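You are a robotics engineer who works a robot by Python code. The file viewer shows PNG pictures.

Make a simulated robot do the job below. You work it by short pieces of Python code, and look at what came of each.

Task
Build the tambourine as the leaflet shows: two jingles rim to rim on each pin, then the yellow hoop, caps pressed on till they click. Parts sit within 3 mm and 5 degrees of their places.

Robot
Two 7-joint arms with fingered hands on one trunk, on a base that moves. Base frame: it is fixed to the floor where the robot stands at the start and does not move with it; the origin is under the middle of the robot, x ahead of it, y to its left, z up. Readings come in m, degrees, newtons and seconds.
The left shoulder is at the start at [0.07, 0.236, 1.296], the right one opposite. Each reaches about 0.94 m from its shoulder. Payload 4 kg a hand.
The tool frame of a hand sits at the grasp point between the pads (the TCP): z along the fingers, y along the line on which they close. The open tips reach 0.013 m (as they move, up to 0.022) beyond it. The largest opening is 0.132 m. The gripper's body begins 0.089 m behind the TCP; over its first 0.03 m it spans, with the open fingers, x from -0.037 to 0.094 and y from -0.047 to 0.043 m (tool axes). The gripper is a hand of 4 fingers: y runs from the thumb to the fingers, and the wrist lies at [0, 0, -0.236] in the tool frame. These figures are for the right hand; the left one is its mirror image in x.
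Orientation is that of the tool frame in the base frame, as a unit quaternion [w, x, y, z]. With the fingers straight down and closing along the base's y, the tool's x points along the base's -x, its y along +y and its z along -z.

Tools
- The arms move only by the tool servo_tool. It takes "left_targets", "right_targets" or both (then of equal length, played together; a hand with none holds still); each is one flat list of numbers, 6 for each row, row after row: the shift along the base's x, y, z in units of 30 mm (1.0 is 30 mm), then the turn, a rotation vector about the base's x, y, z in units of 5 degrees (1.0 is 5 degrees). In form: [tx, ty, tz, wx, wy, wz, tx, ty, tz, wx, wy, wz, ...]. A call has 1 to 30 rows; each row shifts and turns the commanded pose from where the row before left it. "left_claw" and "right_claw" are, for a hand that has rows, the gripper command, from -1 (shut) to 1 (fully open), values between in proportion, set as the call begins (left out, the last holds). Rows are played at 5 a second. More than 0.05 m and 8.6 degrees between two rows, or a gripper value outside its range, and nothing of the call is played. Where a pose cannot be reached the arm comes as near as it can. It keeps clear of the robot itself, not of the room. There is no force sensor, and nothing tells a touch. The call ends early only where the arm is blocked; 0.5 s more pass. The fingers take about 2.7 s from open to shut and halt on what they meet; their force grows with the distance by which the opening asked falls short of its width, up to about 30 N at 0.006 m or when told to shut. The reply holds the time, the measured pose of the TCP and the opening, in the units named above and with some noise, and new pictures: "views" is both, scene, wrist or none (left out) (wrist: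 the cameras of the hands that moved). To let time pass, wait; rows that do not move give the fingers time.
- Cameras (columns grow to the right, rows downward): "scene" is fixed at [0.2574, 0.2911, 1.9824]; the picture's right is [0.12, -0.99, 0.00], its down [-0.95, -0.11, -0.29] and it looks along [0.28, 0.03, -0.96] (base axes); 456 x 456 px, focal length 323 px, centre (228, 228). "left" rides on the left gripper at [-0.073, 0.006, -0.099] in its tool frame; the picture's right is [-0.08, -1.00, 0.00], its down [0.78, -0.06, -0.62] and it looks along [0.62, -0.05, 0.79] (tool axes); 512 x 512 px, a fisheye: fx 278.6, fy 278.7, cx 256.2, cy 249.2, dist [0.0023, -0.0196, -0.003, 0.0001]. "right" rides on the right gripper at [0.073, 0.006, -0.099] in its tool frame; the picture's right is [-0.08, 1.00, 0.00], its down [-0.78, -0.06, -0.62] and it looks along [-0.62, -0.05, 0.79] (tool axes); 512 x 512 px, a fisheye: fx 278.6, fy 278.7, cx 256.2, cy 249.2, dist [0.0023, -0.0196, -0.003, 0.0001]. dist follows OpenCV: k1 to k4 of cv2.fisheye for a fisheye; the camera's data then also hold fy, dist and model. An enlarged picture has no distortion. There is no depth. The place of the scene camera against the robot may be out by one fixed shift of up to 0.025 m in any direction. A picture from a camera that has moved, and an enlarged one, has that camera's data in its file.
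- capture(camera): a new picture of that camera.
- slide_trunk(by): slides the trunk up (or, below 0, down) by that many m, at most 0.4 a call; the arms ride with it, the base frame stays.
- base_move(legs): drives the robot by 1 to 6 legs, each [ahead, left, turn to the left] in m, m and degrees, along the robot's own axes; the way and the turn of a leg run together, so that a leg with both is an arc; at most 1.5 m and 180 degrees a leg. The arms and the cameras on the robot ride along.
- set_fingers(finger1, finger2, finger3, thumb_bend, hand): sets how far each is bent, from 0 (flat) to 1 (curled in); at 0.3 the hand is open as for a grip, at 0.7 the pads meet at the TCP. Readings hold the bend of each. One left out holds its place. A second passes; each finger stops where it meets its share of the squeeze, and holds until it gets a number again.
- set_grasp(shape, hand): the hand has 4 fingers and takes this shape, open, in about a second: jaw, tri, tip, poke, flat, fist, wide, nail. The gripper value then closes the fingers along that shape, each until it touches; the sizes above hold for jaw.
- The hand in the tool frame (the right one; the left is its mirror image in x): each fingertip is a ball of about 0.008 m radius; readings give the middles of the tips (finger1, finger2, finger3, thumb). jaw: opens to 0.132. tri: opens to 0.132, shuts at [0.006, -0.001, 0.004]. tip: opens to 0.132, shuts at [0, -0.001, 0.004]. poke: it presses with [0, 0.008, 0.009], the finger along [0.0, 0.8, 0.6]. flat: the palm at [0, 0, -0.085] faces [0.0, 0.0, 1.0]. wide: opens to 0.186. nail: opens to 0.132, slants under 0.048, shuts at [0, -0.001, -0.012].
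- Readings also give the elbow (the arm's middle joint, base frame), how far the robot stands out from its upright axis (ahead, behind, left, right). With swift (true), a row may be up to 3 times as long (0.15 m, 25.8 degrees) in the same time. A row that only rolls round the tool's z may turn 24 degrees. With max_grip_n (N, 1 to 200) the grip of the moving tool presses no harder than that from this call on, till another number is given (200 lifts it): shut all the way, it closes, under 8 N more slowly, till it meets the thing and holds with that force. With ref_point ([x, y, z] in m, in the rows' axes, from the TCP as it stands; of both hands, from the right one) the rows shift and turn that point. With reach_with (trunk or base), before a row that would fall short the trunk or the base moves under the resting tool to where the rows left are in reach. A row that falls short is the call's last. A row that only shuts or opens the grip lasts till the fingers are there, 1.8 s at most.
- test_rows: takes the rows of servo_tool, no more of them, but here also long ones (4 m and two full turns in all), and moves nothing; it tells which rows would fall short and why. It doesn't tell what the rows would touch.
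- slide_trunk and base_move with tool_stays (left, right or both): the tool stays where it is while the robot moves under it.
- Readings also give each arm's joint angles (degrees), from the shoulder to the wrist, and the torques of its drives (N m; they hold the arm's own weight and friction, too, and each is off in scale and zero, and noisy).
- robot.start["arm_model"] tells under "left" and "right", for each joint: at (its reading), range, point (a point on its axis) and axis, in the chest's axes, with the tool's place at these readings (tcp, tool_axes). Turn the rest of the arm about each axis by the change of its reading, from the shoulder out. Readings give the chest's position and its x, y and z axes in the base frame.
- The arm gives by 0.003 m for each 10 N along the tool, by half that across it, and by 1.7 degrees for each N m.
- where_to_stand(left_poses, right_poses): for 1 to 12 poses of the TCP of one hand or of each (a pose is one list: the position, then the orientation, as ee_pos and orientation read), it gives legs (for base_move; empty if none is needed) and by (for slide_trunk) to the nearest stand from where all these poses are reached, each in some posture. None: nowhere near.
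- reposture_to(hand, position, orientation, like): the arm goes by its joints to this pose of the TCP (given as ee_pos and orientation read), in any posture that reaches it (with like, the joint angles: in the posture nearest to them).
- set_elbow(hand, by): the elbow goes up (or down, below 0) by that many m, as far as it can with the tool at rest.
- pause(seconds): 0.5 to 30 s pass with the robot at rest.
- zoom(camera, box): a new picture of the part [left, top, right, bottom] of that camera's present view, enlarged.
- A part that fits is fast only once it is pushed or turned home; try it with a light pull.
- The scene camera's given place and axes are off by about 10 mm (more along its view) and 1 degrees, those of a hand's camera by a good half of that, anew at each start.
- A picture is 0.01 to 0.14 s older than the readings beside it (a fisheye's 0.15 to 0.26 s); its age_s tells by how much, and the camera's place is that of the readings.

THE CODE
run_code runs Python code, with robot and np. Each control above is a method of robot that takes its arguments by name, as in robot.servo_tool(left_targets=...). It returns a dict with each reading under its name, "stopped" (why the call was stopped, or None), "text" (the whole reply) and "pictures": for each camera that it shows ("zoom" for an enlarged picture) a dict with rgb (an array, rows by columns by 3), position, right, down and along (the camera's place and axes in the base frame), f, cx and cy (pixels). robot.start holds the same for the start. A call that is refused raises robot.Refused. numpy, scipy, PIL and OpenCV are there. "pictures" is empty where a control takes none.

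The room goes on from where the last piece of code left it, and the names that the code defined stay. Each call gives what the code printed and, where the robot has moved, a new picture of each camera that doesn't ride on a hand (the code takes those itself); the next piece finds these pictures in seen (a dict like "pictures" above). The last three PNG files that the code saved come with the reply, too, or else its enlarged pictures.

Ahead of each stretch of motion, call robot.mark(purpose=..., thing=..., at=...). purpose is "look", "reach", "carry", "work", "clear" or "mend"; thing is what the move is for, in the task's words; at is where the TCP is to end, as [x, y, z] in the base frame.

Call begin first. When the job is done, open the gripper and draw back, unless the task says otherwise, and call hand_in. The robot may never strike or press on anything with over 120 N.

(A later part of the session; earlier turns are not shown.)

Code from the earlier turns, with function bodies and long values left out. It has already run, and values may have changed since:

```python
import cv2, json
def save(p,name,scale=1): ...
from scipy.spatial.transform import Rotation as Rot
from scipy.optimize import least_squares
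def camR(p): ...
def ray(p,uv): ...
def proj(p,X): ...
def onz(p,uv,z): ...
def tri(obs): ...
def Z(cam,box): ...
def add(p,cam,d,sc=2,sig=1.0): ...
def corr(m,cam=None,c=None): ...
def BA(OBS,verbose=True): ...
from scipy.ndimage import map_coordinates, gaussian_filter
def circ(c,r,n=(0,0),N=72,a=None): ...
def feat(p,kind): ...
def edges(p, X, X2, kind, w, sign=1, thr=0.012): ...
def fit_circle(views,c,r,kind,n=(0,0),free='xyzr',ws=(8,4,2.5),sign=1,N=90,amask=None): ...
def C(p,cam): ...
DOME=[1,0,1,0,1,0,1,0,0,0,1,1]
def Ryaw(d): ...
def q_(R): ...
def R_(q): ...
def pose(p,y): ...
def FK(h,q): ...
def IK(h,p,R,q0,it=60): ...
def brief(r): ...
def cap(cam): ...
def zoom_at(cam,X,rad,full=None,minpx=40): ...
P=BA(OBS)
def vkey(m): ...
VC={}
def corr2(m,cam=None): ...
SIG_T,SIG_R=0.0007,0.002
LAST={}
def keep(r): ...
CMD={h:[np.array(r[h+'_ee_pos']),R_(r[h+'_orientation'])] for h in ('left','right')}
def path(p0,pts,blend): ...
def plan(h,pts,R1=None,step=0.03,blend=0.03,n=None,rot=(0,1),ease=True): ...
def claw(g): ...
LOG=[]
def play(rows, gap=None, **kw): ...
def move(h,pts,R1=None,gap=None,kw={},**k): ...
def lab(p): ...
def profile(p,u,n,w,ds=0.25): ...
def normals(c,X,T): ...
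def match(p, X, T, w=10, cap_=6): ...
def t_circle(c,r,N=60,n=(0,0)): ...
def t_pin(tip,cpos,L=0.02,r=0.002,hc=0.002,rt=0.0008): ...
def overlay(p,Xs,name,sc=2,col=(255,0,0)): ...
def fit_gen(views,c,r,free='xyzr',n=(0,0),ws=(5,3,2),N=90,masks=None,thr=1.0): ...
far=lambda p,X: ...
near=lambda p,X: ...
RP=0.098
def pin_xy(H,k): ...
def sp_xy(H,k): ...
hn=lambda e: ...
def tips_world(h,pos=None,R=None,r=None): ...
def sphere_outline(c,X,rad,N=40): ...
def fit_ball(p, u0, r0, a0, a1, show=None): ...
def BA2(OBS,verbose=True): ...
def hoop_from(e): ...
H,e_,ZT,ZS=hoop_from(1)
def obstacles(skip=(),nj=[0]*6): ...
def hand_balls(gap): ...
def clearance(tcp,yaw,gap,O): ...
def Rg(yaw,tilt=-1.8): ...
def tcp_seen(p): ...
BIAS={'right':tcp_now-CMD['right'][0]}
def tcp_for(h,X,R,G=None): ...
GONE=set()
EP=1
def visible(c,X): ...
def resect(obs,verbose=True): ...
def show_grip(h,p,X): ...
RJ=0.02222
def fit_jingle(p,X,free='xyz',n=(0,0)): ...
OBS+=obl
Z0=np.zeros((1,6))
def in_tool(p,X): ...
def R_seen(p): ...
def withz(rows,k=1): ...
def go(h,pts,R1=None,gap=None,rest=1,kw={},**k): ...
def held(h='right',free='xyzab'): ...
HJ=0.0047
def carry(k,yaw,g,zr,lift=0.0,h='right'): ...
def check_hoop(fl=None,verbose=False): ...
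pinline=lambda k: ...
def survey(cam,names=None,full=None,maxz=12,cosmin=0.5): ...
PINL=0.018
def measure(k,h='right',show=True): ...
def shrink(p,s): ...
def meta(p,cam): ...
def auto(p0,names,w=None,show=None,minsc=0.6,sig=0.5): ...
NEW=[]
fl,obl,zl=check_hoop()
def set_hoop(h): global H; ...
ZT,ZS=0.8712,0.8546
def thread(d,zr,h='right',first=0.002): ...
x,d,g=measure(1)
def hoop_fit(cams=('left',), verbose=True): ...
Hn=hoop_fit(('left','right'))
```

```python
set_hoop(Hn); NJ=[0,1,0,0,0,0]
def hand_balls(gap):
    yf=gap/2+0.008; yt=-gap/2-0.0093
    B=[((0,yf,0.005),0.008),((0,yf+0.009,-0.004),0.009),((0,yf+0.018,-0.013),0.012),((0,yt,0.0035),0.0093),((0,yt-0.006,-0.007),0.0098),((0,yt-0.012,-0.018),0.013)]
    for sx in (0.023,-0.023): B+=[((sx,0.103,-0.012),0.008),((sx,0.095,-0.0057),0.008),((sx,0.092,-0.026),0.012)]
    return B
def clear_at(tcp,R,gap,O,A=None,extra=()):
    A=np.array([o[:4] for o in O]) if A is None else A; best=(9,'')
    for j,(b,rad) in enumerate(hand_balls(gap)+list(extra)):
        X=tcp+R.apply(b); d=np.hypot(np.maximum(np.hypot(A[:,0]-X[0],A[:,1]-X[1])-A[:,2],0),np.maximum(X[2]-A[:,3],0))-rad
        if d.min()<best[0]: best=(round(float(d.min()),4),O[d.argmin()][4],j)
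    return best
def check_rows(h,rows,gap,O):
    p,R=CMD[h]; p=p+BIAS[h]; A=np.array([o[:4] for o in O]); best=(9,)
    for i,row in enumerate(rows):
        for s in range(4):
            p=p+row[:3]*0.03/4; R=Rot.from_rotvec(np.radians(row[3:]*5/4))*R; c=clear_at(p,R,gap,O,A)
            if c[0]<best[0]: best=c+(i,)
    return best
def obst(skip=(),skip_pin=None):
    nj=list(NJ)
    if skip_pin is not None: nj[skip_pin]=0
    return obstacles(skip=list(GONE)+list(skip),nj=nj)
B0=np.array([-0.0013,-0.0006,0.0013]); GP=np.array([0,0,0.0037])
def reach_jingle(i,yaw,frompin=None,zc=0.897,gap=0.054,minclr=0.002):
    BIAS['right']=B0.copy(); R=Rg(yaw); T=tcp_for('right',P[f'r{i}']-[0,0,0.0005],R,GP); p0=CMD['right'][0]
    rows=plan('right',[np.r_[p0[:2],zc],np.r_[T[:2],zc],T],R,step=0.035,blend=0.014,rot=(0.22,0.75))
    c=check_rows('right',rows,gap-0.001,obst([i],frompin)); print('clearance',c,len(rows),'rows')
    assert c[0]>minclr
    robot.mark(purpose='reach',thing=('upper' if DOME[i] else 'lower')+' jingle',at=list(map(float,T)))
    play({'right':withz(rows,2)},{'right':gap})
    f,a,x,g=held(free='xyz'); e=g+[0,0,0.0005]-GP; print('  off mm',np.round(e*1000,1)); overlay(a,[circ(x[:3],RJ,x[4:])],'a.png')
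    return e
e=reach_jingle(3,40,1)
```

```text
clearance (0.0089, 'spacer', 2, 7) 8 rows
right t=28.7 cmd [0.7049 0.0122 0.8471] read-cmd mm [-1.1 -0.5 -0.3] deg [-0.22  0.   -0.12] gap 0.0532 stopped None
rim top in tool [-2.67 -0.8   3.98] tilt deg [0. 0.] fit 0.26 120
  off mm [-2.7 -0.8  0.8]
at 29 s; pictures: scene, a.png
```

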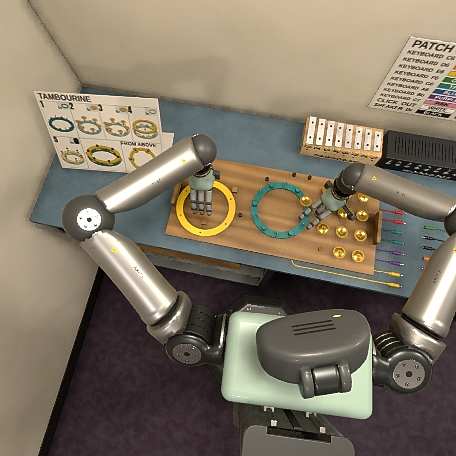

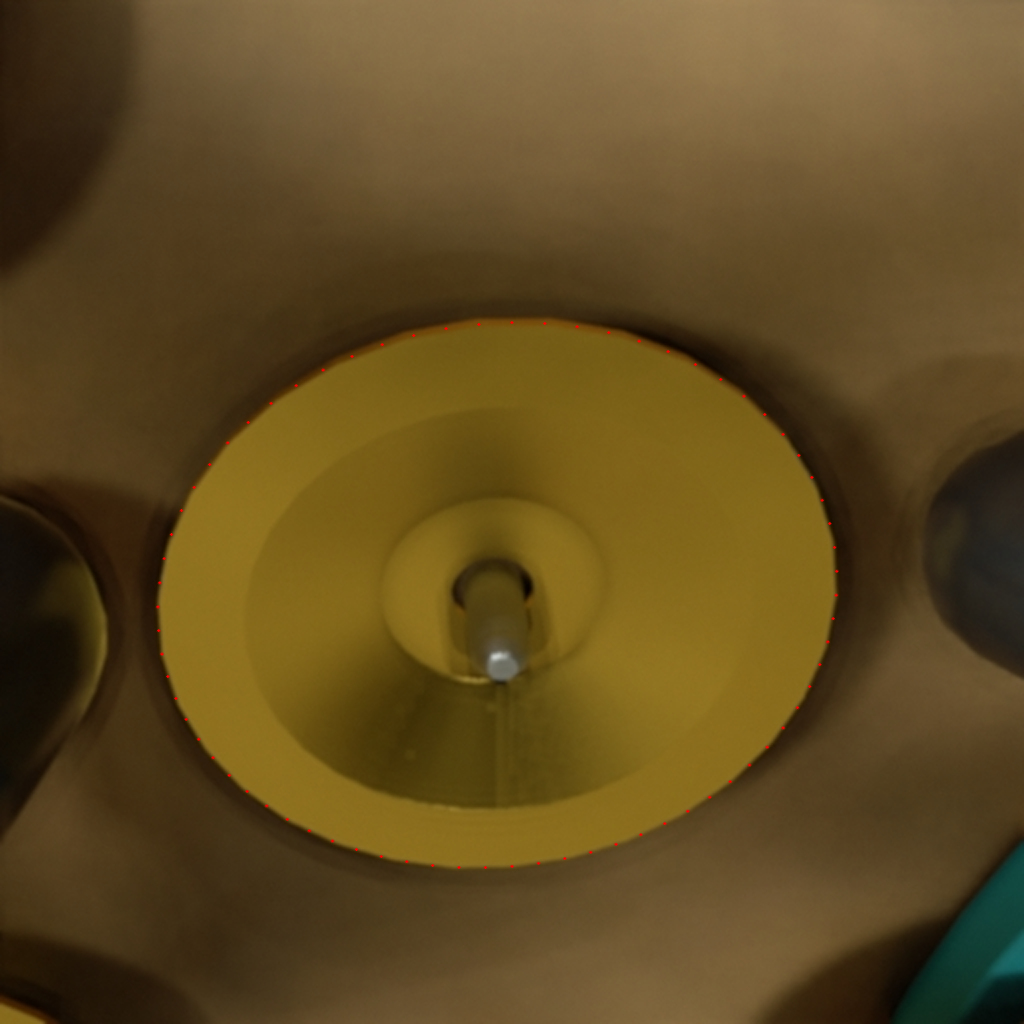

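```python
fr=cap('right'); ob,zs=survey('right',full=fr); resect(ob)
print('bias',(tcp_seen(fr)-CMD['right'][0])*1000,'rot',(R_seen(fr)*CMD['right'][1].inv()).as_rotvec(degrees=True))
print('cam reading',(fr['position']-CMD['right'][1].apply([0.073,0.006,-0.099])-CMD['right'][0])*1000)
for l in LOG: print(l[1],np.round(l[3]*1000,1),np.round(l[4],2))
print(LAST['chest position'],LAST['chest axes'],LAST['right_joint angles'])
```

```text
right view corr [-0.3 -0.5 -0.9 -0.2 -0.6 -0.1] res {'r4': 0.4, 'r6': 0.4, 'r3': 0.7, 'p1_1': 2.0, 'r1': 0.8, 'r0': 1.9, 's1_1': 0.5, 'p2_1': 0.9}
bias [-3.0423 -0.9705  0.9952] rot [ 0.0519 -0.0232 -0.2315]
cam reading [-1.3067 -1.0042 -0.3635]
[0.557 0.026 0.905] [-1.7  0.4 -0.3] [-0.11 -0.02 -0.08]
[0.5523 0.0255 0.8486] [ 0.5 -1.  -0. ] [-0.15  0.1   0.03]
[0.5535 0.0264 0.847 ] [-1.4 -1.4  1.2] [-0.15  0.11 -0.08]
[0.5535 0.0264 0.847 ] [-1.3 -1.5  1.2] [-0.15  0.11 -0.08]
[0.5535 0.0264 0.863 ] [-1.3 -1.4 -1. ] [-0.12 -0.   -0.09]
[0.7272 0.0901 0.8869] [-0.1  0.6  1. ] [-0.23 -0.21 -0.04]
[0.7288 0.0893 0.8812] [-0.1 -0.4 -1.4] [-0.23 -0.21 -0.04]
[0.7283 0.0884 0.8504] [ 0.3 -0.7 -1. ] [-0.23 -0.21 -0.04]
[0.7283 0.0884 0.8504] [ 0.4 -0.9 -0.9] [-0.23 -0.21 -0.04]
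[0.7049 0.0122 0.8471] [-1.1 -0.5 -0.3] [-0.22  0.   -0.12]
[0.1563, 0.161, 1.1761] [[1.0, 0.0015, -0.0038], [-0.0015, 1.0, -0.0005], [0.0038, 0.0006, 1.0]] [112.1, 24.0, -126.9, 96.2, -59.7, 18.5, 30.6]
at 29 s; pictures: 224_zoom.png, 225_zoom.png, 226_zoom.png
```

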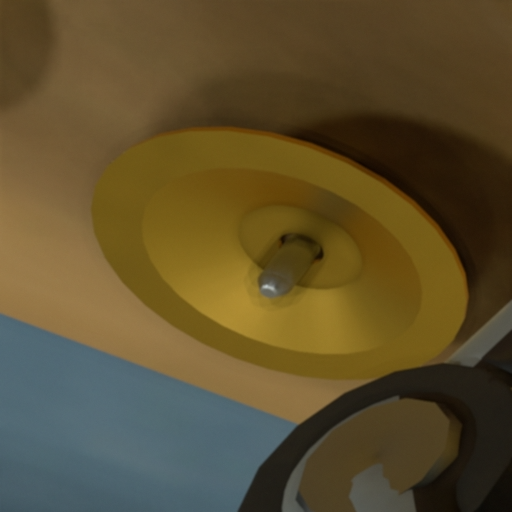

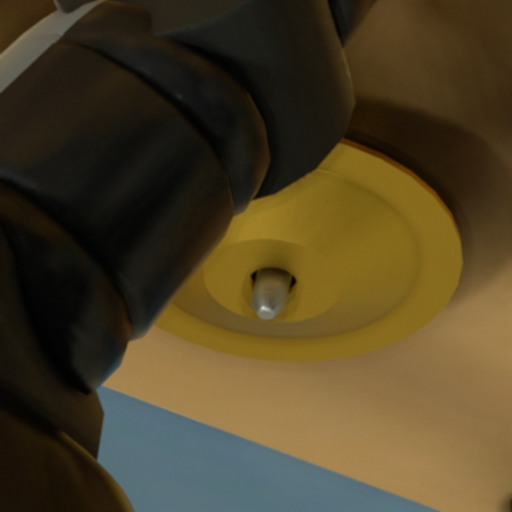

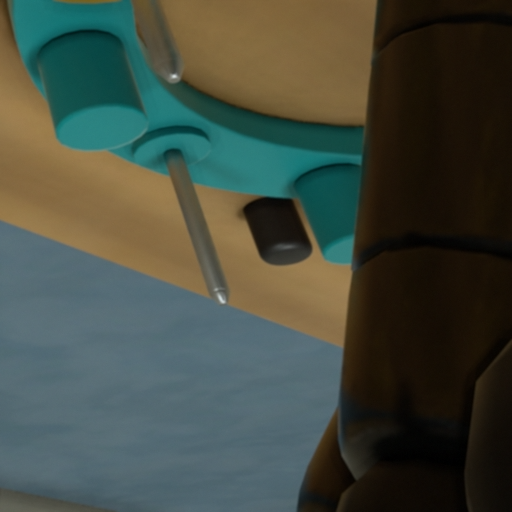

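```python
print(P['r3'],in_tool(fr,P['r3'])*1000)
a=zoom_at('right',P['r3'],0.032,fr)
for fr_ in ('xyz','xyzab'):
    x,e_,k=fit_jingle(a,P['r3'],fr_); print(x,in_tool(a,x[:3])*1000)
print(fit_circle([corr2(a)],P['r3'],RJ,'gold',free='xyr'))
print(np.array([P[f'r{i}'] for i in range(12)]))
```

```text
[0.7035 0.0117 0.8452] [-1.5731 -0.8054  2.8706]
[0.7043 0.0124 0.8441 0.0222 0.     0.    ] [-2.6582 -0.8121  3.9878]
[ 0.7043  0.0124  0.8439  0.0222  0.0047 -0.0119] [-2.6455 -0.8052  4.1725]
(array([0.7037, 0.0119, 0.8452, 0.0222, 0.    , 0.    ]), np.float64(0.31430286347751035), 84)
[[ 0.779   0.0052  0.8415]
 [ 0.7734 -0.0606  0.8451]
 [ 0.7677 -0.1262  0.8415]
 [ 0.7035  0.0117  0.8452]
 [ 0.6978 -0.054   0.8416]
 [ 0.692  -0.1197  0.8453]
 [ 0.6279  0.0183  0.8416]
 [ 0.6222 -0.0474  0.8454]
 [ 0.6166 -0.1133  0.8454]
 [ 0.5523  0.0249  0.8452]
 [ 0.5467 -0.0409  0.8415]
 [ 0.541  -0.1067  0.8416]]
at 29 s; pictures: 227_zoom.png
```

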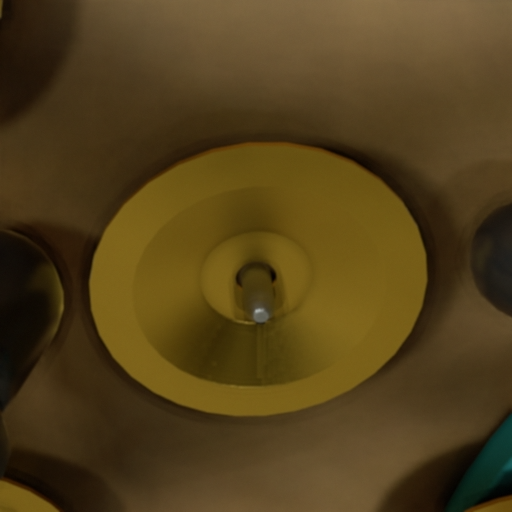

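```python
RTOP=0.0220
def fit_top(p,x0,free='xyz',N=144,ws=(5,4,4)):
    c=corr2(p); x=np.array(x0,float); idx=['xyzrab'.index(ch) for ch in free]
    for w in ws:
        X,T=t_circle(x[:3],x[3],N,x[4:]); u,nn=normals(c,X,T); nn*=np.sign(np.sum(nn*(u-proj(c,x[:3])),1))[:,None]
        s,v,g=profile(p,u,nn,w+2); E=np.zeros(N); ok=np.zeros(N,bool)
        for j in range(N):
            gj=g[j]; pk=[i for i in range(6,len(s)-6) if gj[i]>=gj[i-1] and gj[i]>gj[i+1] and gj[i]>max(1.6,0.3*gj.max())]
            if pk: E[j]=s[pk[0]]; ok[j]=True
        ui=u-nn*(w+2); ok&=(map_coordinates(feat(p,'gold'),[ui[:,1],ui[:,0]],order=1,mode='nearest')>0.9)&(u.min(1)>3)&(u.max(1)<p['rgb'].shape[0]-3)
        e=u+nn*E[:,None]
        def f(y):
            xx=x.copy(); xx[idx]=y; return np.sum((proj(c,circ(xx[:3],xx[3],xx[4:],N))-e)*nn,1)[ok]
        sol=least_squares(f,x[idx],loss='cauchy',f_scale=0.6,x_scale=[0.001 if i<4 else 0.02 for i in idx]); x[idx]=sol.x
    return x,np.median(np.abs(sol.fun)).round(2),int(ok.sum()),e[ok]
for i in (3,4,6,0):
    p=zoom_at('right',P[f'r{i}'],0.032,fr)
    x,e_,k,pts=fit_top(p,np.r_[P[f'r{i}']+[0,0,0.0003],RTOP,0,0],'xyr'); print(i,x[:4],(x[:2]-P[f'r{i}'][:2])*1000,e_,k)
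    if i==3:
        overlay(p,[pts],'a.png'); print(fit_top(p,x,'xyzab')[:3])
```

```text
3 [0.7036 0.0117 0.8455 0.0219] [0.0668 0.0054] 0.25 144
(array([ 0.7035,  0.0117,  0.8456,  0.0219, -0.004 , -0.0008]), np.float64(0.25), 144)
4 [ 0.6978 -0.0536  0.8419  0.0219] [-0.0386  0.3749] 0.24 144
6 [0.6284 0.0183 0.8419 0.0218] [ 0.4817 -0.0603] 0.23 144
0 [0.7789 0.0051 0.8418 0.0219] [-0.1029 -0.0762] 0.24 83
at 29 s; pictures: a.png
```

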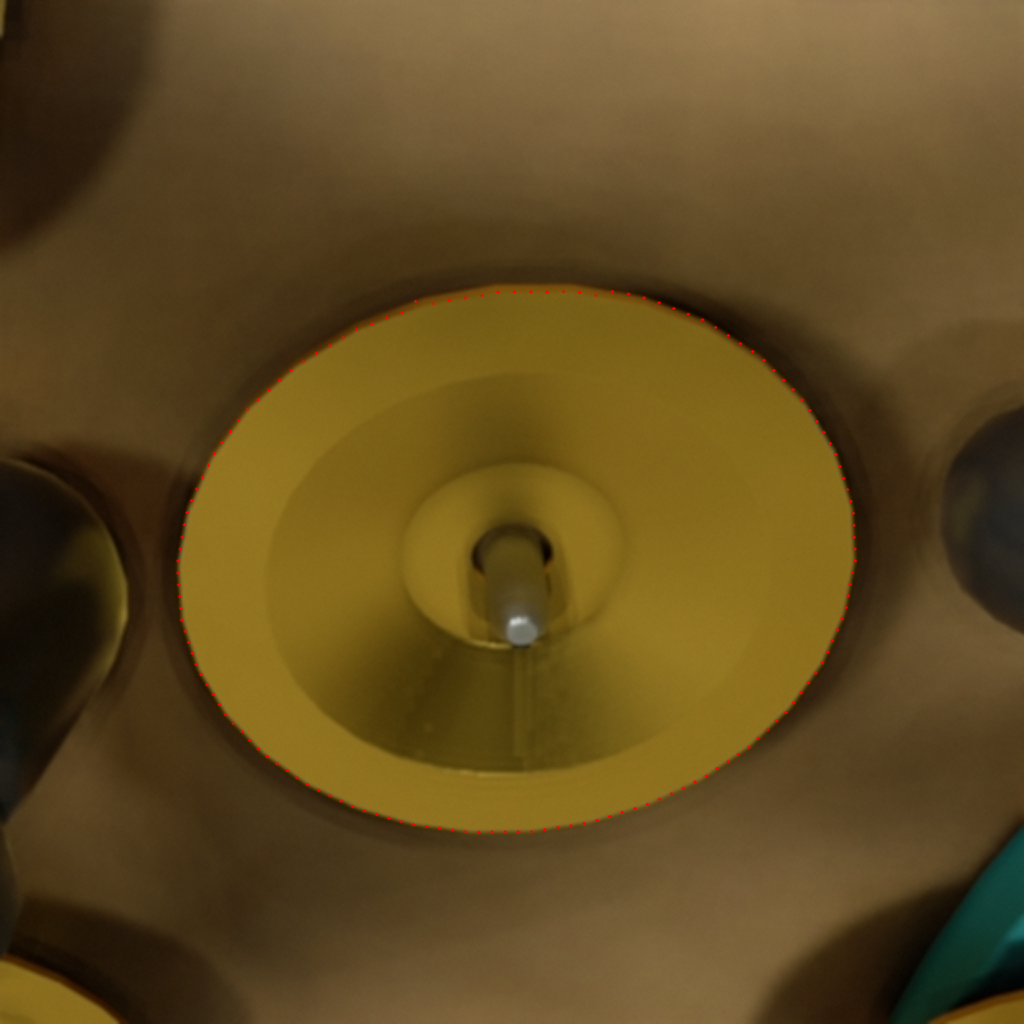

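```python
RTOP=0.02188
def fit_jingle(p,X,free='xyz',n=(0,0)):
    x,e,k=fit_circle([corr2(p)],X,RJ,'gold',n=n,free='xyz',ws=(24,10,4),N=120)
    if len(free)>3: x,e,k=fit_circle([corr2(p)],x[:3],RJ,'gold',n=n,free=free,ws=(10,4),N=120)
    x[3]=RTOP; x[2]+=0.0003
    return fit_top(p,x,free)[:3]
def pinch(i):
    r=play({'right':Z0},{'right':0.0},max_grip_n=5); GONE.add(i)
    f,a,x,g=held(); assert 0.036<r['right_finger_gap']<0.046 and np.abs(np.degrees(x[4:])).max()<6
    return g
def carry(i,k,yaw,g,hover=0.0045,zc=0.902,h='right'):
    BIAS[h]=B0.copy(); R=Rg(yaw); hj=0.0008 if DOME[i] else HJ
    T=tcp_for(h,np.r_[pin_xy(H,k),ZT+hj+hover],R,g); p0=CMD[h][0]
    rows=plan(h,[np.r_[p0[:2],zc],np.r_[T[:2],zc+0.002],T],R,step=0.035,blend=0.022,rot=(0.2,0.82))
    c=check_rows(h,rows,0.040,obst()); print('clearance',c,len(rows),'rows'); assert c[0]>0.002
    robot.mark(purpose='carry',thing=('upper' if DOME[i] else 'lower')+' jingle',at=[*map(float,pin_xy(H,k)),0.851])
    play({h:withz(rows,3)})
    return measure(k)
B0=np.array([-0.0017,-0.0006,0.0012])
g=pinch(3)
x,d,g=carry(3,4,50,g)
hoop_fit(('left','right'))
```

```text
right t=30.0 cmd [0.7049 0.0122 0.8471] read-cmd mm [-1.1 -0.3 -0.2] deg [-0.    0.08 -0.12] gap 0.0405 stopped None
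rim top in tool [-1.18 -0.04  1.82] tilt deg [0. 0.] fit 0.26 134
clearance (0.0097, 'spacer', 10, 0) 14 rows
right t=34.0 cmd [0.6451 0.265  0.881 ] read-cmd mm [-0.5 -0.4 -0.1] deg [-0.04  0.03  0.06] gap 0.0402 stopped None
rim top in tool [-1.77  0.03  2.11] tilt deg [ 0.6 -0.8] fit 0.25 131
right view corr [0.9 0.  0.6 0.3 0.4 0.5] res {'p5_1': 1.1, 's4_1': 4.2, 's2_1': 0.2, 'p2_1': 0.3}
  rim - pin tip mm [1.22 0.18 8.34] tilt [ 0.7 -0.8] bias [-0.8 -0.9  0.6]
hoop shift mm,mrad [-0.12 -0.34 -0.82] +- [0.28 0.39 1.42] [9, 4] cost 13.8
at 34 s; pictures: scene, a.png, b.png
```

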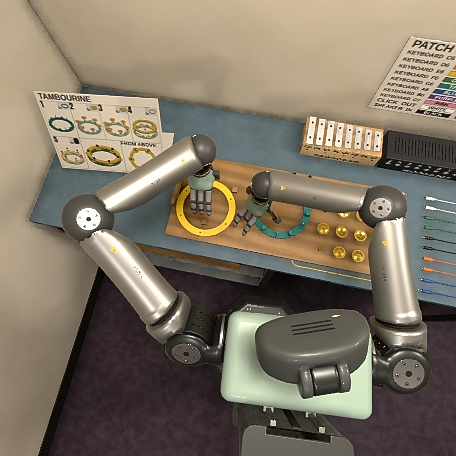

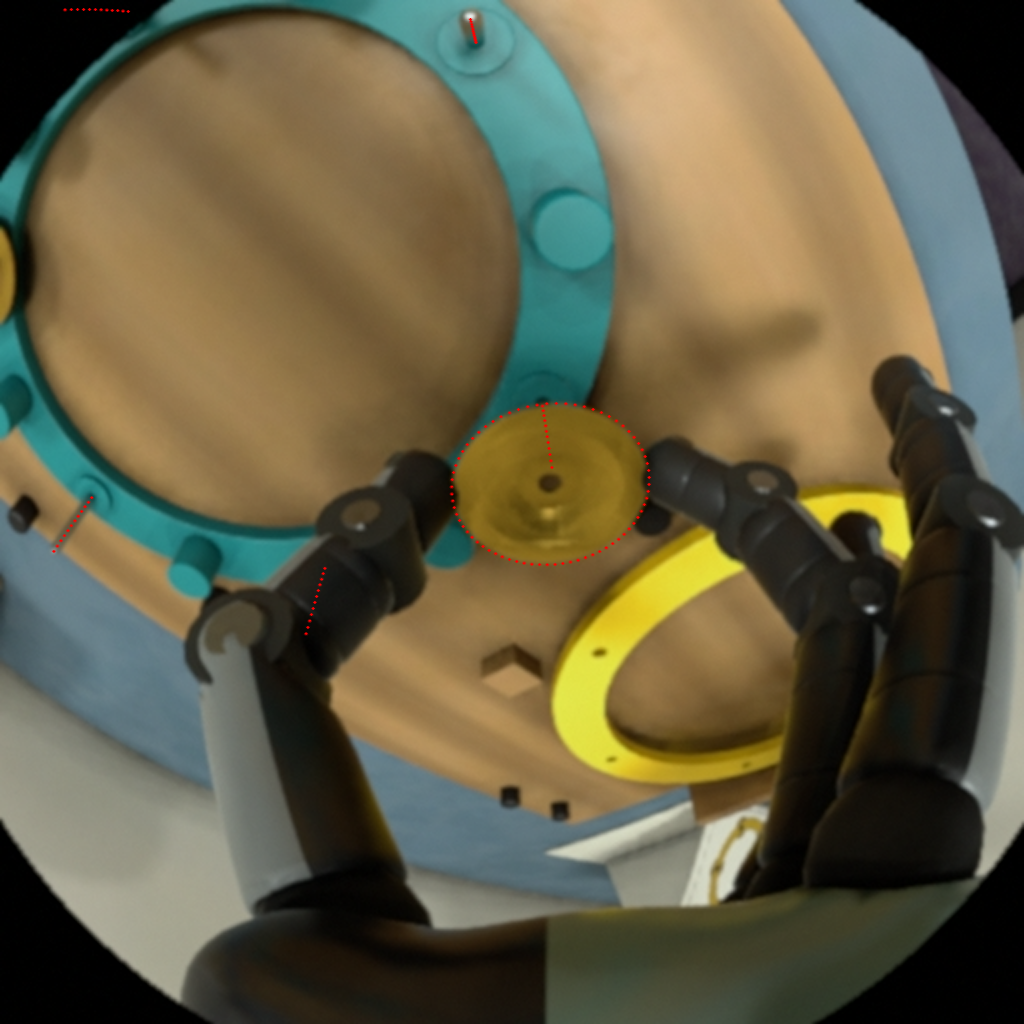

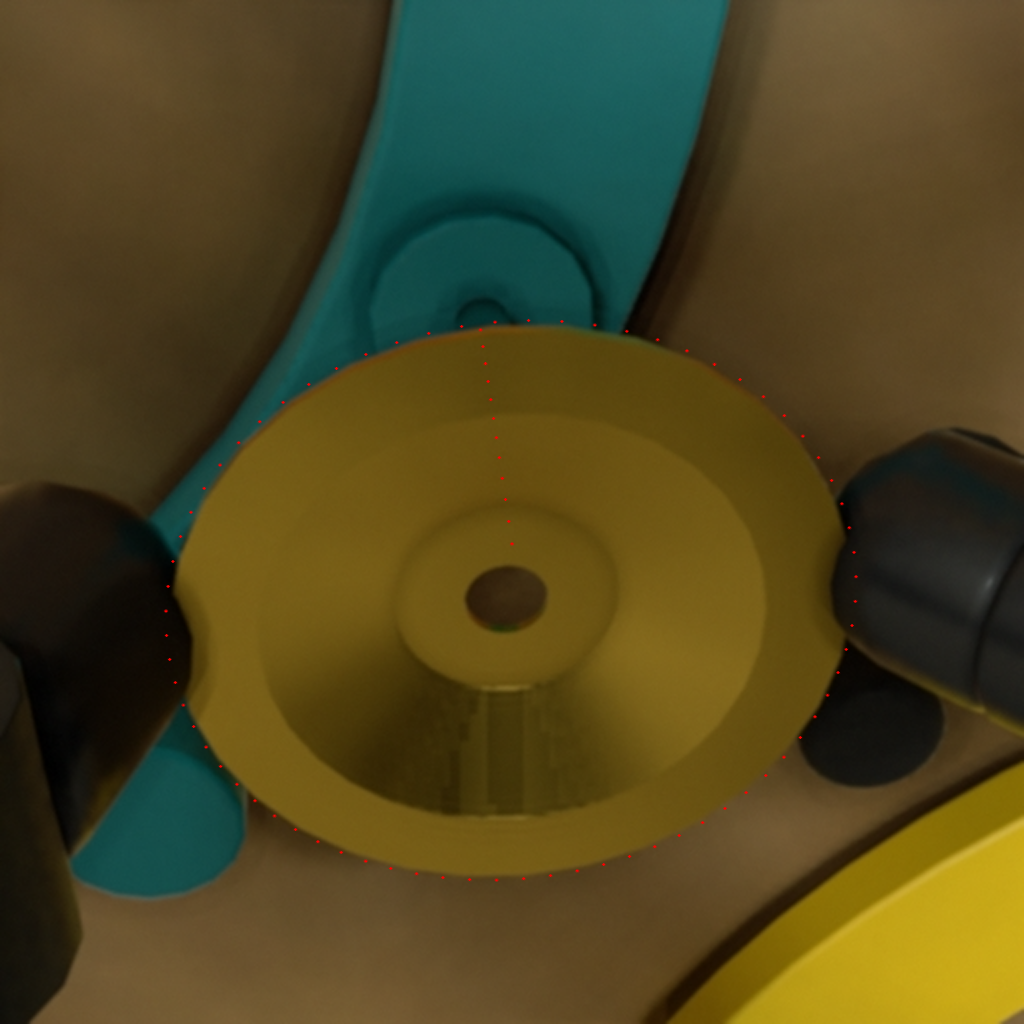

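```python
ZR=0.8382; ZB=0.8300
def ring_edges(p,w=0.0015):
    c=corr2(p); out=[]; an=np.radians(np.arange(0,360,1.0)); rad=np.c_[np.cos(an),np.sin(an),0*an]; T=np.c_[-np.sin(an),np.cos(an),0*an]
    rel=np.degrees(an-H[2])%60; F=feat(p,'teal'); W=F.shape[0]
    for r_,sg in ((0.1099,1),(0.0858,-1)):
        X=np.r_[H[:2],ZR]+rad*r_; facing=np.sum((c['position']-X)*rad*sg,1)>0; X[facing,2]=ZB
        dz=(X-c['position'])@c['along']; m=dz>0.4*np.linalg.norm(X-c['position'],axis=1)
        if not m.any(): continue
        u,n=normals(c,X[m],T[m]); Xm=X[m]; n*=np.sign(np.sum(n*(proj(c,Xm+rad[m]*sg*0.001)-u),1))[:,None]
        ww=max(3,w*p['f']/np.median(dz[m])); s=np.arange(-ww,ww+.01,.25); ins=(u.min(1)>ww+2)&(u.max(1)<W-ww-2)
        if not ins.any(): continue
        u,n,Xm=u[ins],n[ins],Xm[ins]; pts=u[:,None]+n[:,None]*s[None,:,None]
        v=map_coordinates(F,[pts[...,1]-.5,pts[...,0]-.5],order=1); G=map_coordinates(feat(p,'gold'),[pts[:,-1,1],pts[:,-1,0]],order=1); Lo=map_coordinates(lab(p)[...,0],[pts[:,-1,1],pts[:,-1,0]],order=1)
        ok=(v[:,0]>0.45)&(v[:,-1]<-0.1)&(G<0.85)&(Lo>18)&~facing[m][ins]
        g=-np.gradient(gaussian_filter(v,(0,2)),axis=1); i=g.argmax(1)
        for j in np.where(ok)[0]: out.append((Xm[j],ray(c,pts[j,i[j]])[0]@camR(c),np.cross(ray(c,u[j])[0]@camR(c),ray(c,u[j]+[-n[j,1],n[j,0]])[0]@camR(c))))
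    return out
def resect2(ob,zs,verbose=True):
    m0=meta(zs[0],zs[0]['cam']); key=vkey(m0); c0=corr(m0); R0_=camR(c0); sg=np.r_[[SIG_R]*3,[SIG_T]*3]
    if ob: resect(ob,False)
    dc=np.array([ray(o[0],o[2])[0]@camR(o[0]) for o in ob]).reshape(-1,3); X=np.array([P[o[1]] for o in ob]).reshape(-1,3)
    w=np.array([o[0]['f']/max(d[2],0.5)/o[3] for o,d in zip(ob,dc)]); w=1/np.hypot(1/w,0.00015/np.linalg.norm(X-c0['position'],axis=1))
    e1=np.cross(dc,[0,1,0]); e1/=np.linalg.norm(e1,axis=1,keepdims=True); e2=np.cross(dc,e1); v=VC.get(key,np.zeros(6))
    for rnd in range(2):
        E=[e for p in zs for e in ring_edges(p,0.002 if rnd==0 else 0.0012)]; E=list({tuple(np.round(e[0],5)):e for e in E}.values())
        EX=np.array([e[0] for e in E]).reshape(-1,3); ED=np.array([e[1] for e in E]).reshape(-1,3); EN=np.array([e[2]/np.linalg.norm(e[2]) for e in E]).reshape(-1,3)
        def res(v):
            R=Rot.from_rotvec(v[:3]).as_matrix()@R0_; d=(X-c0['position']-v[3:])@R; d/=np.linalg.norm(d,axis=1,keepdims=True)
            q=(EX-c0['position']-v[3:])@R; D=np.linalg.norm(q,axis=1)
            return np.c_[np.sum(d*e1,1),np.sum(d*e2,1)]*w[:,None],np.sum((q-ED*D[:,None])*EN,1)/0.00015
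        ww=np.ones(len(ob)); we=np.ones(len(E))
        for it in range(6):
            s=least_squares(lambda v:np.r_[(res(v)[0]*ww[:,None]).ravel(),res(v)[1]*we/4,v/sg],v,x_scale=sg); v=s.x
            e=np.linalg.norm(res(v)[0],axis=1); ee=res(v)[1]; ww=1/np.sqrt(1+(e/2)**2); we=1/np.sqrt(1+(ee/1.5)**2)
        VC[key]=v
    COV[key]=np.linalg.inv(s.jac.T@s.jac)
    if verbose: print('  view',np.round(v*1000,1),{o[1]:float(round(x,1)) for o,x in zip(ob,e)},'edges',len(E),np.median(np.abs(ee)).round(1) if len(E) else '')
COV={}
def ring_zooms(cam,f,maxn=7):
    c=corr2(f); L=lab(f)[...,0]; out=[]
    Xs=[np.r_[H[:2]+RP*np.array([np.cos(a),np.sin(a)]),ZR] for a in H[2]+np.radians(np.arange(15,360,30))]
    for X in sorted(Xs,key=lambda X:np.linalg.norm(X-c['position'])):
        u=proj(c,X)[0]
        if visible(c,X) and (X-c['position'])@c['along']/np.linalg.norm(X-c['position'])>0.6 and len(out)<maxn: out.append(zoom_at(cam,X,0.033,f))
    return out
def measure(k,h='right',show=True):
    f,a,x,g=held(h); ob,zs=survey(h,full=f); ob=[o for o in ob if o[1]!=f'p{k}_{EP}']; zs=zs+ring_zooms(h,f); resect2(ob,zs)
    x,e,n=fit_jingle(a,tcp_seen(a)+R_seen(a).apply(g),'xyzab'); d=x[:3]-np.r_[pin_xy(H,k),ZT]
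    BIAS[h]=tcp_seen(a)-CMD[h][0]; rr=x[:3]-corr2(a)['position']; J=np.c_[np.cross(np.eye(3),rr).T,np.eye(3)]
    print('  rim - pin tip mm',np.round(d*1000,2),'+-',np.round(np.sqrt(np.diag(J@COV[vkey(meta(f,h))]@J.T))*1000,2),'tilt',np.round(np.degrees(x[4:]),1),'bias',np.round(BIAS[h]*1000,1))
    if show:
        ring=[circ(np.r_[H[:2],ZR],rr_,N=240) for rr_ in (0.1099,0.0858)]
        overlay(a,[circ(x[:3],RTOP,x[4:]),pinline(k),circ(np.r_[pin_xy(H,k),ZR+0.002],0.0089,N=40),circ(np.r_[pin_xy(H,k),ZR+0.002],0.002,N=16)]+ring,'b.png')
    return x,d,g
x,d,g=measure(4)
```

```text
rim top in tool [-1.75  0.03  2.08] tilt deg [ 0.7 -0.7] fit 0.26 131
  view [ 2.1  0.7 -0.4  0.7  0.6  0.4] {'p5_1': 3.3, 's4_1': 1.8, 's2_1': 0.2, 'p2_1': 0.2} edges 141 0.3
  rim - pin tip mm [1.58 0.35 8.33] +- [0.15 0.14 0.23] tilt [ 0.7 -0.6] bias [-0.4 -0.7  0.6]
at 34 s; pictures: b.png
```

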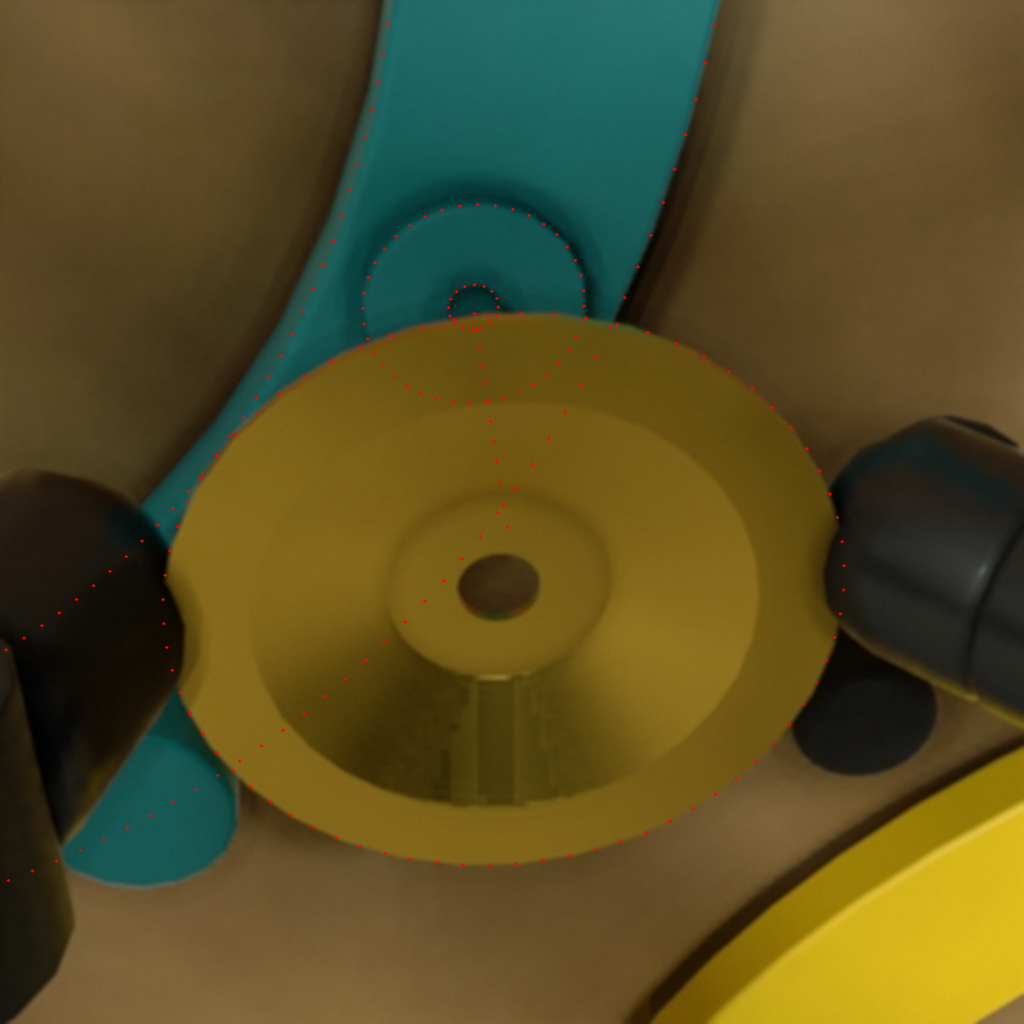

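```python
def thread(d,zr,hj,h='right'):
    gapz=d[2]-hj; first=max(0.0,gapz-0.001); rem=-(ZT+d[2]-zr)+first
    rows=[[-d[0]*0.8,-d[1]*0.8,-first*0.5],[-d[0]*0.2,-d[1]*0.2,-first*0.5]]
    prof=np.array([0.003,0.005,0.008,0.008,0.004,0.0015]); rows+=[[0,0,z] for z in prof/prof.sum()*rem]
    return play({h:withz(np.c_[np.array(rows)/0.03,np.zeros((len(rows),3))],1)})
g0=g.copy()
r=thread(d,0.8465,HJ)
f,a,x,g=held(); save(a,'a.png',2); print('slip mm',np.round((g-g0)*1000,1))
```

```text
right t=36.3 cmd [0.6435 0.2646 0.848 ] read-cmd mm [ 0.1 -1.4  0.3] deg [ 0.11 -0.03  0.05] gap 0.0262 stopped None
rim top in tool [  2.74 -18.49 -11.67] tilt deg [ 31.5 140.8] fit 0.02 5
slip mm [  4.5 -18.5 -13.8]
at 36 s; pictures: scene, a.png
```

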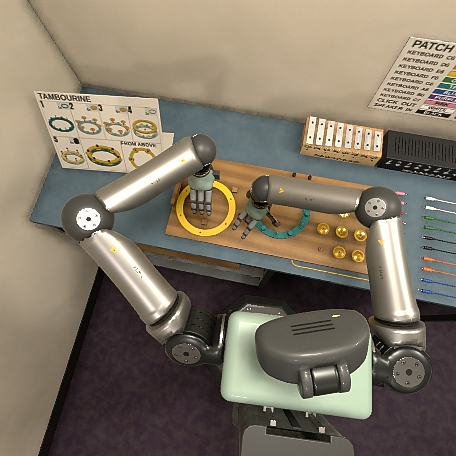

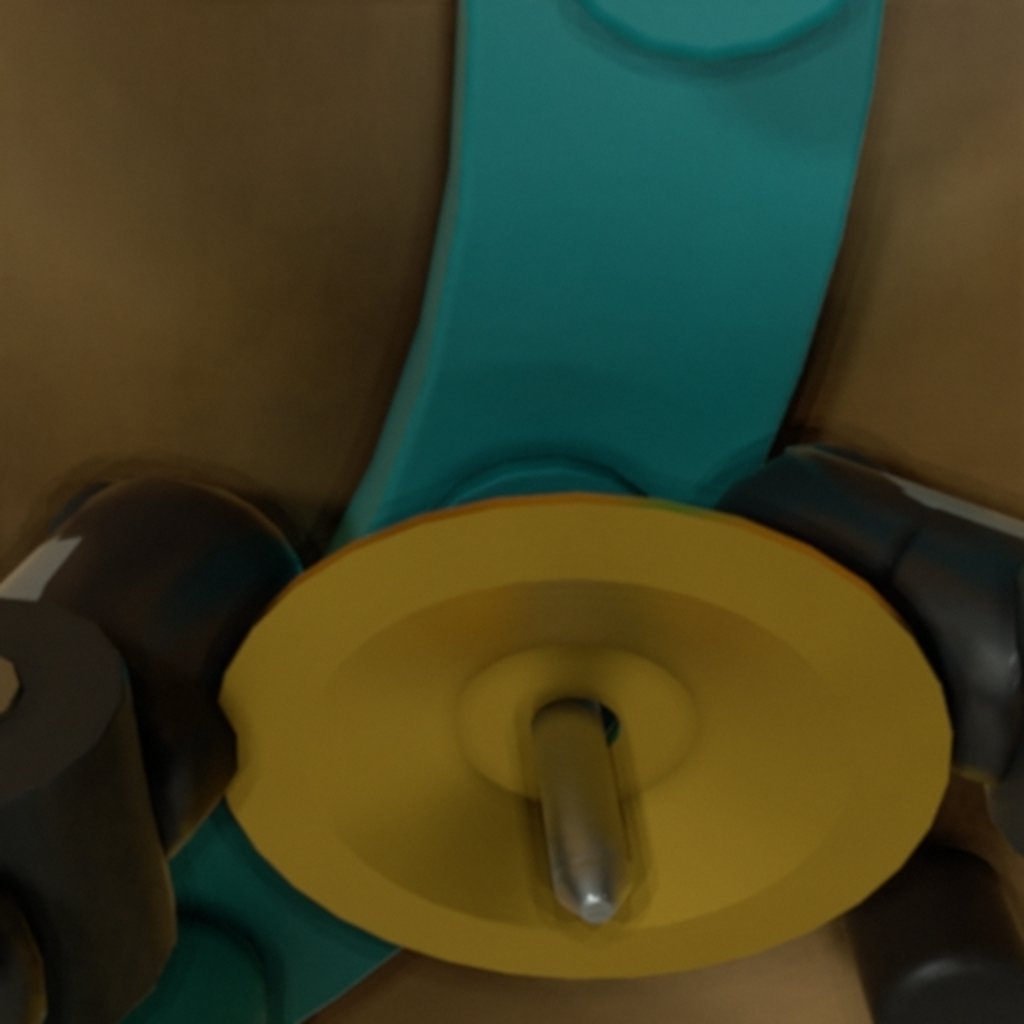

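```python
robot.mark(purpose='clear',thing='lower jingle',at=list(map(float,CMD['right'][0]+[0,0,0.045])))
r=play({'right':Z0},{'right':0.054})
f=cap('right'); a=zoom_at('right',np.r_[pin_xy(H,4),0.848],0.045,f); save(a,'a.png',2)
Hn=hoop_fit(('left','right'))
b=zoom_at('left',np.r_[H[:2],0.85],0.125); save(b,'c.png',2)
```

```text
right t=38.2 cmd [0.6435 0.2646 0.848 ] read-cmd mm [ 0.1 -1.6  0.3] deg [-0.04  0.03  0.06] gap 0.0536 stopped None
hoop shift mm,mrad [-1.32  1.57  1.7 ] +- [0.27 0.39 1.42] [10, 3] cost 15.9
at 38 s; pictures: scene, a.png, c.png
```

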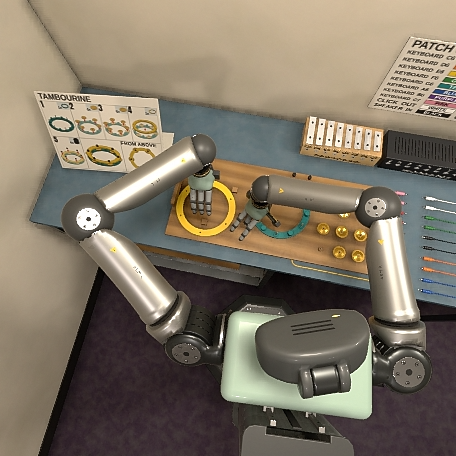

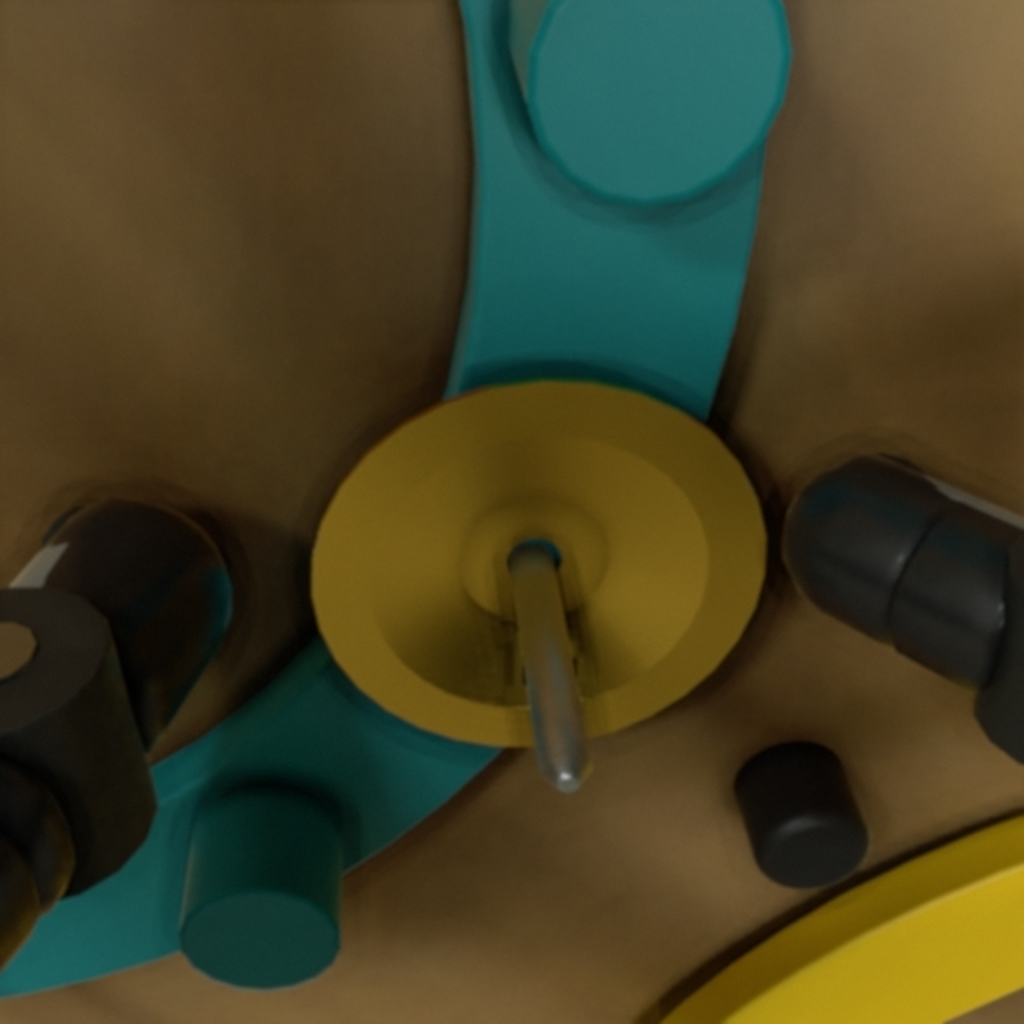

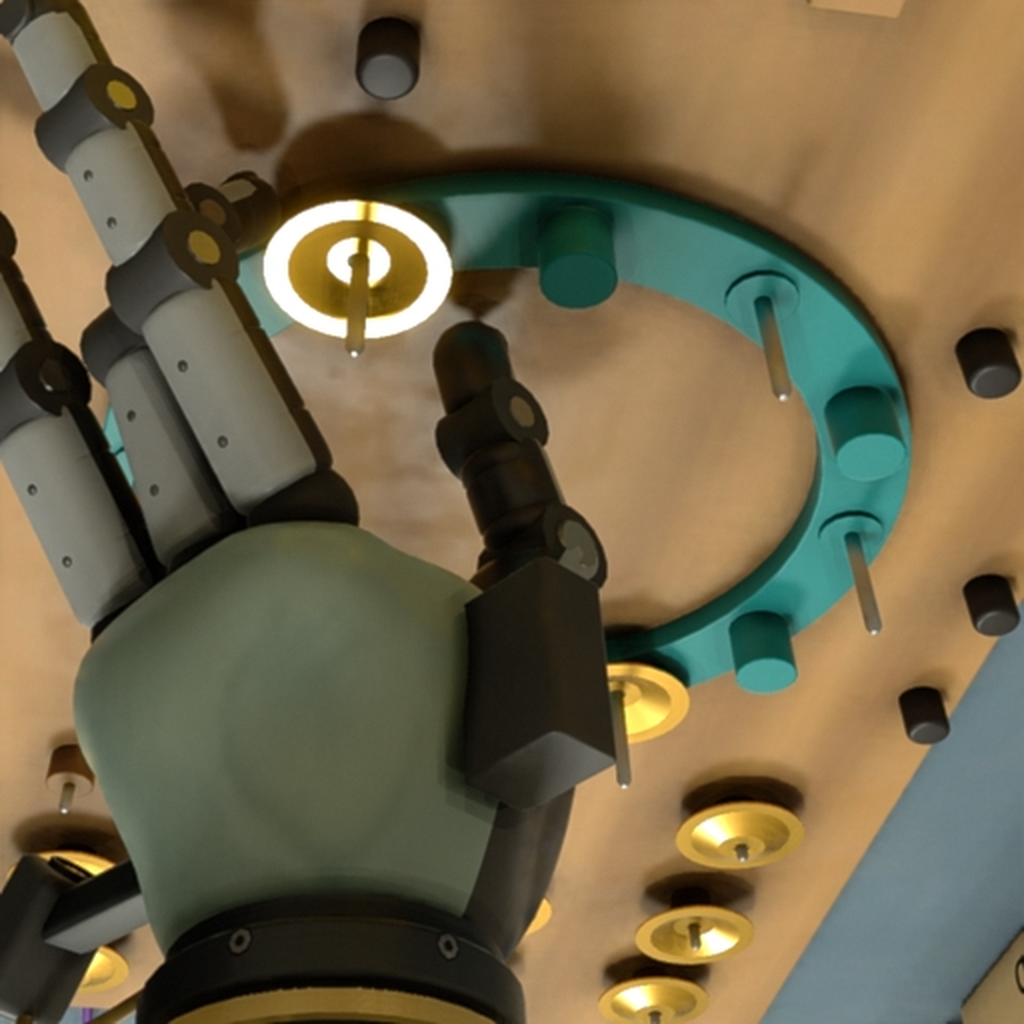

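```python
set_hoop(Hn); Hn=hoop_fit(('left','right')); set_hoop(Hn); NJ[4]=1
def yaw_table(i=None,k=None,yaws=np.arange(-40,111,5)):
    if i is not None:
        O=obst([i]); print('j',i,{int(y):round(clear_at(P[f'r{i}']-Rg(y).apply(GP),Rg(y),0.054,O)[0]*1000) for y in yaws})
    if k is not None:
        O=obst([],k); print('pin',k,{int(y):round(clear_at(np.r_[pin_xy(H,k),0.846]-Rg(y).apply(GP),Rg(y),0.054,O)[0]*1000) for y in yaws})
GP=np.array([0,0,0.0052])   # rim's middle in the tool frame
yaw_table(8,5); yaw_table(5,2)
def reach_jingle(i,yaw,frompin=None,zc=0.898,gap=0.054,minclr=0.002,side=(0,0,0)):
    BIAS['right']=B0.copy(); R=Rg(yaw); T=tcp_for('right',P[f'r{i}'],R,GP); p0=CMD['right'][0]; p1=p0+CMD['right'][1].apply(side)
    rows=plan('right',[np.r_[p1[:2],zc],np.r_[T[:2],zc],T],R,step=0.035,blend=0.014,rot=(0.18,0.8))
    c=check_rows('right',rows,gap-0.001,obst([i],frompin)); print('clearance',c,len(rows),'rows')
    assert c[0]>minclr
    robot.mark(purpose='reach',thing=('upper' if DOME[i] else 'lower')+' jingle',at=list(map(float,T)))
    play({'right':withz(rows,2)},{'right':gap})
    f,a,x,g=held(free='xyz'); e=g+[0,0,0.0004]-GP; print('  off mm',np.round(e*1000,1),'bias',np.round((B0-R.apply(e))*1000,1)); overlay(a,[circ(x[:3],RTOP,x[4:])],'a.png')
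    return e
```

```text
hoop shift mm,mrad [-0.08 -0.01 -0.21] +- [0.28 0.39 1.43] [9, 4] cost 9.5
j 8 {-40: -3, -35: -5, -30: -7, -25: -8, -20: -10, -15: -11, -10: -11, -5: -12, 0: -11, 5: -11, 10: -10, 15: -9, 20: -7, 25: -5, 30: -3, 35: 0, 40: 2, 45: 6, 50: 6, 55: 4, 60: 4, 65: 6, 70: 6, 75: 6, 80: 6, 85: 6, 90: 6, 95: 6, 100: 6, 105: 6, 110: 7}
pin 5 {-40: 0, -35: -4, -30: -6, -25: -7, -20: -8, -15: -7, -10: -6, -5: -4, 0: -6, 5: -8, 10: -8, 15: -8, 20: -6, 25: -4, 30: 0, 35: 2, 40: 4, 45: 6, 50: 8, 55: 10, 60: 12, 65: 14, 70: 15, 75: 16, 80: 16, 85: 17, 90: 16, 95: 16, 100: 15, 105: 14, 110: 12}
j 5 {-40: -3, -35: -5, -30: -7, -25: -9, -20: -10, -15: -11, -10: -12, -5: -11, 0: -12, 5: -11, 10: -10, 15: -9, 20: -7, 25: -5, 30: -2, 35: 1, 40: 5, 45: 6, 50: 6, 55: 4, 60: 4, 65: 6, 70: 6, 75: 6, 80: 6, 85: 6, 90: 6, 95: 1, 100: -6, 105: -8, 110: -8}
pin 2 {-40: 0, -35: -4, -30: -6, -25: -8, -20: -8, -15: -8, -10: -6, -5: -4, 0: -6, 5: -7, 10: -8, 15: -7, 20: -6, 25: -4, 30: 0, 35: -4, 40: -8, 45: 0, 50: 7, 55: 9, 60: 9, 65: 10, 70: 11, 75: 13, 80: 16, 85: 17, 90: 16, 95: 16, 100: 15, 105: 14, 110: 13}
at 38 s; pictures: 290_zoom.png, 291_zoom.png, 292_zoom.png
```

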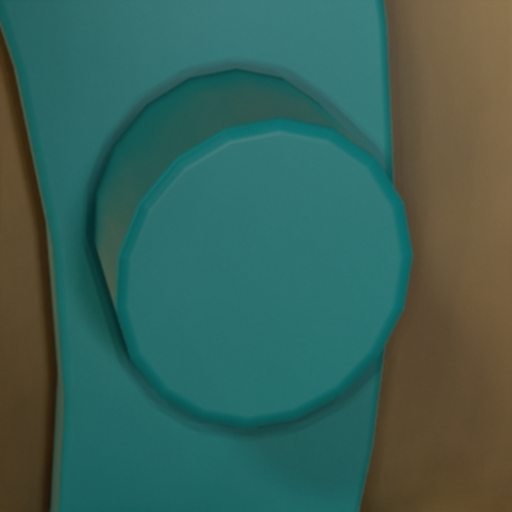

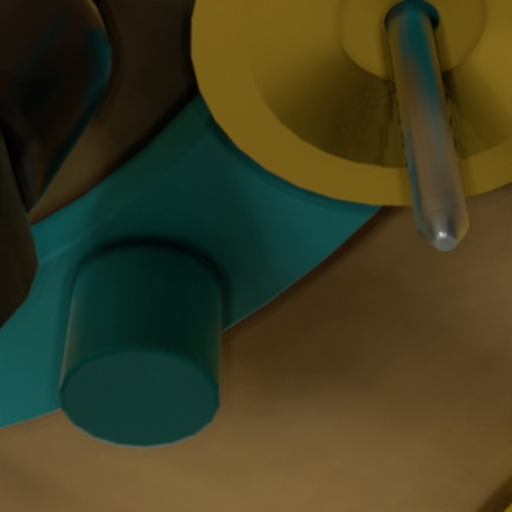

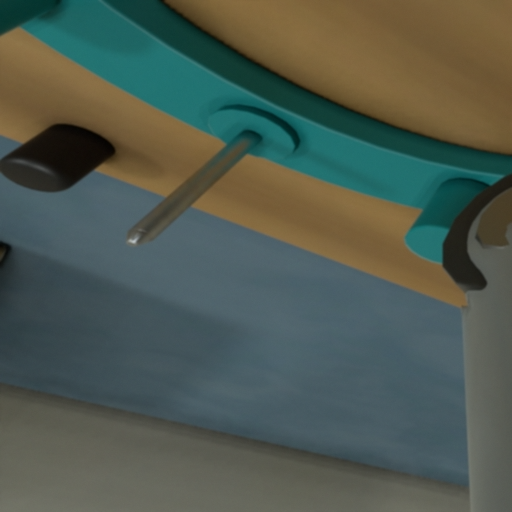

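```python
e=reach_jingle(8,75,4,side=(0,0.003,0))
```

```text
clearance (0.0063, 'j11', 7, 20) 21 rows
right t=43.5 cmd [ 0.6184 -0.1128  0.8494] read-cmd mm [-0.2 -0.3 -0.9] deg [-0.16 -0.06  0.21] gap 0.0537 stopped None
rim top in tool [-0.11  0.44  5.76] tilt deg [0. 0.] fit 0.25 144
  off mm [-0.1  0.4  1. ] bias [-1.3 -0.8  2.1]
at 44 s; pictures: scene, a.png
```

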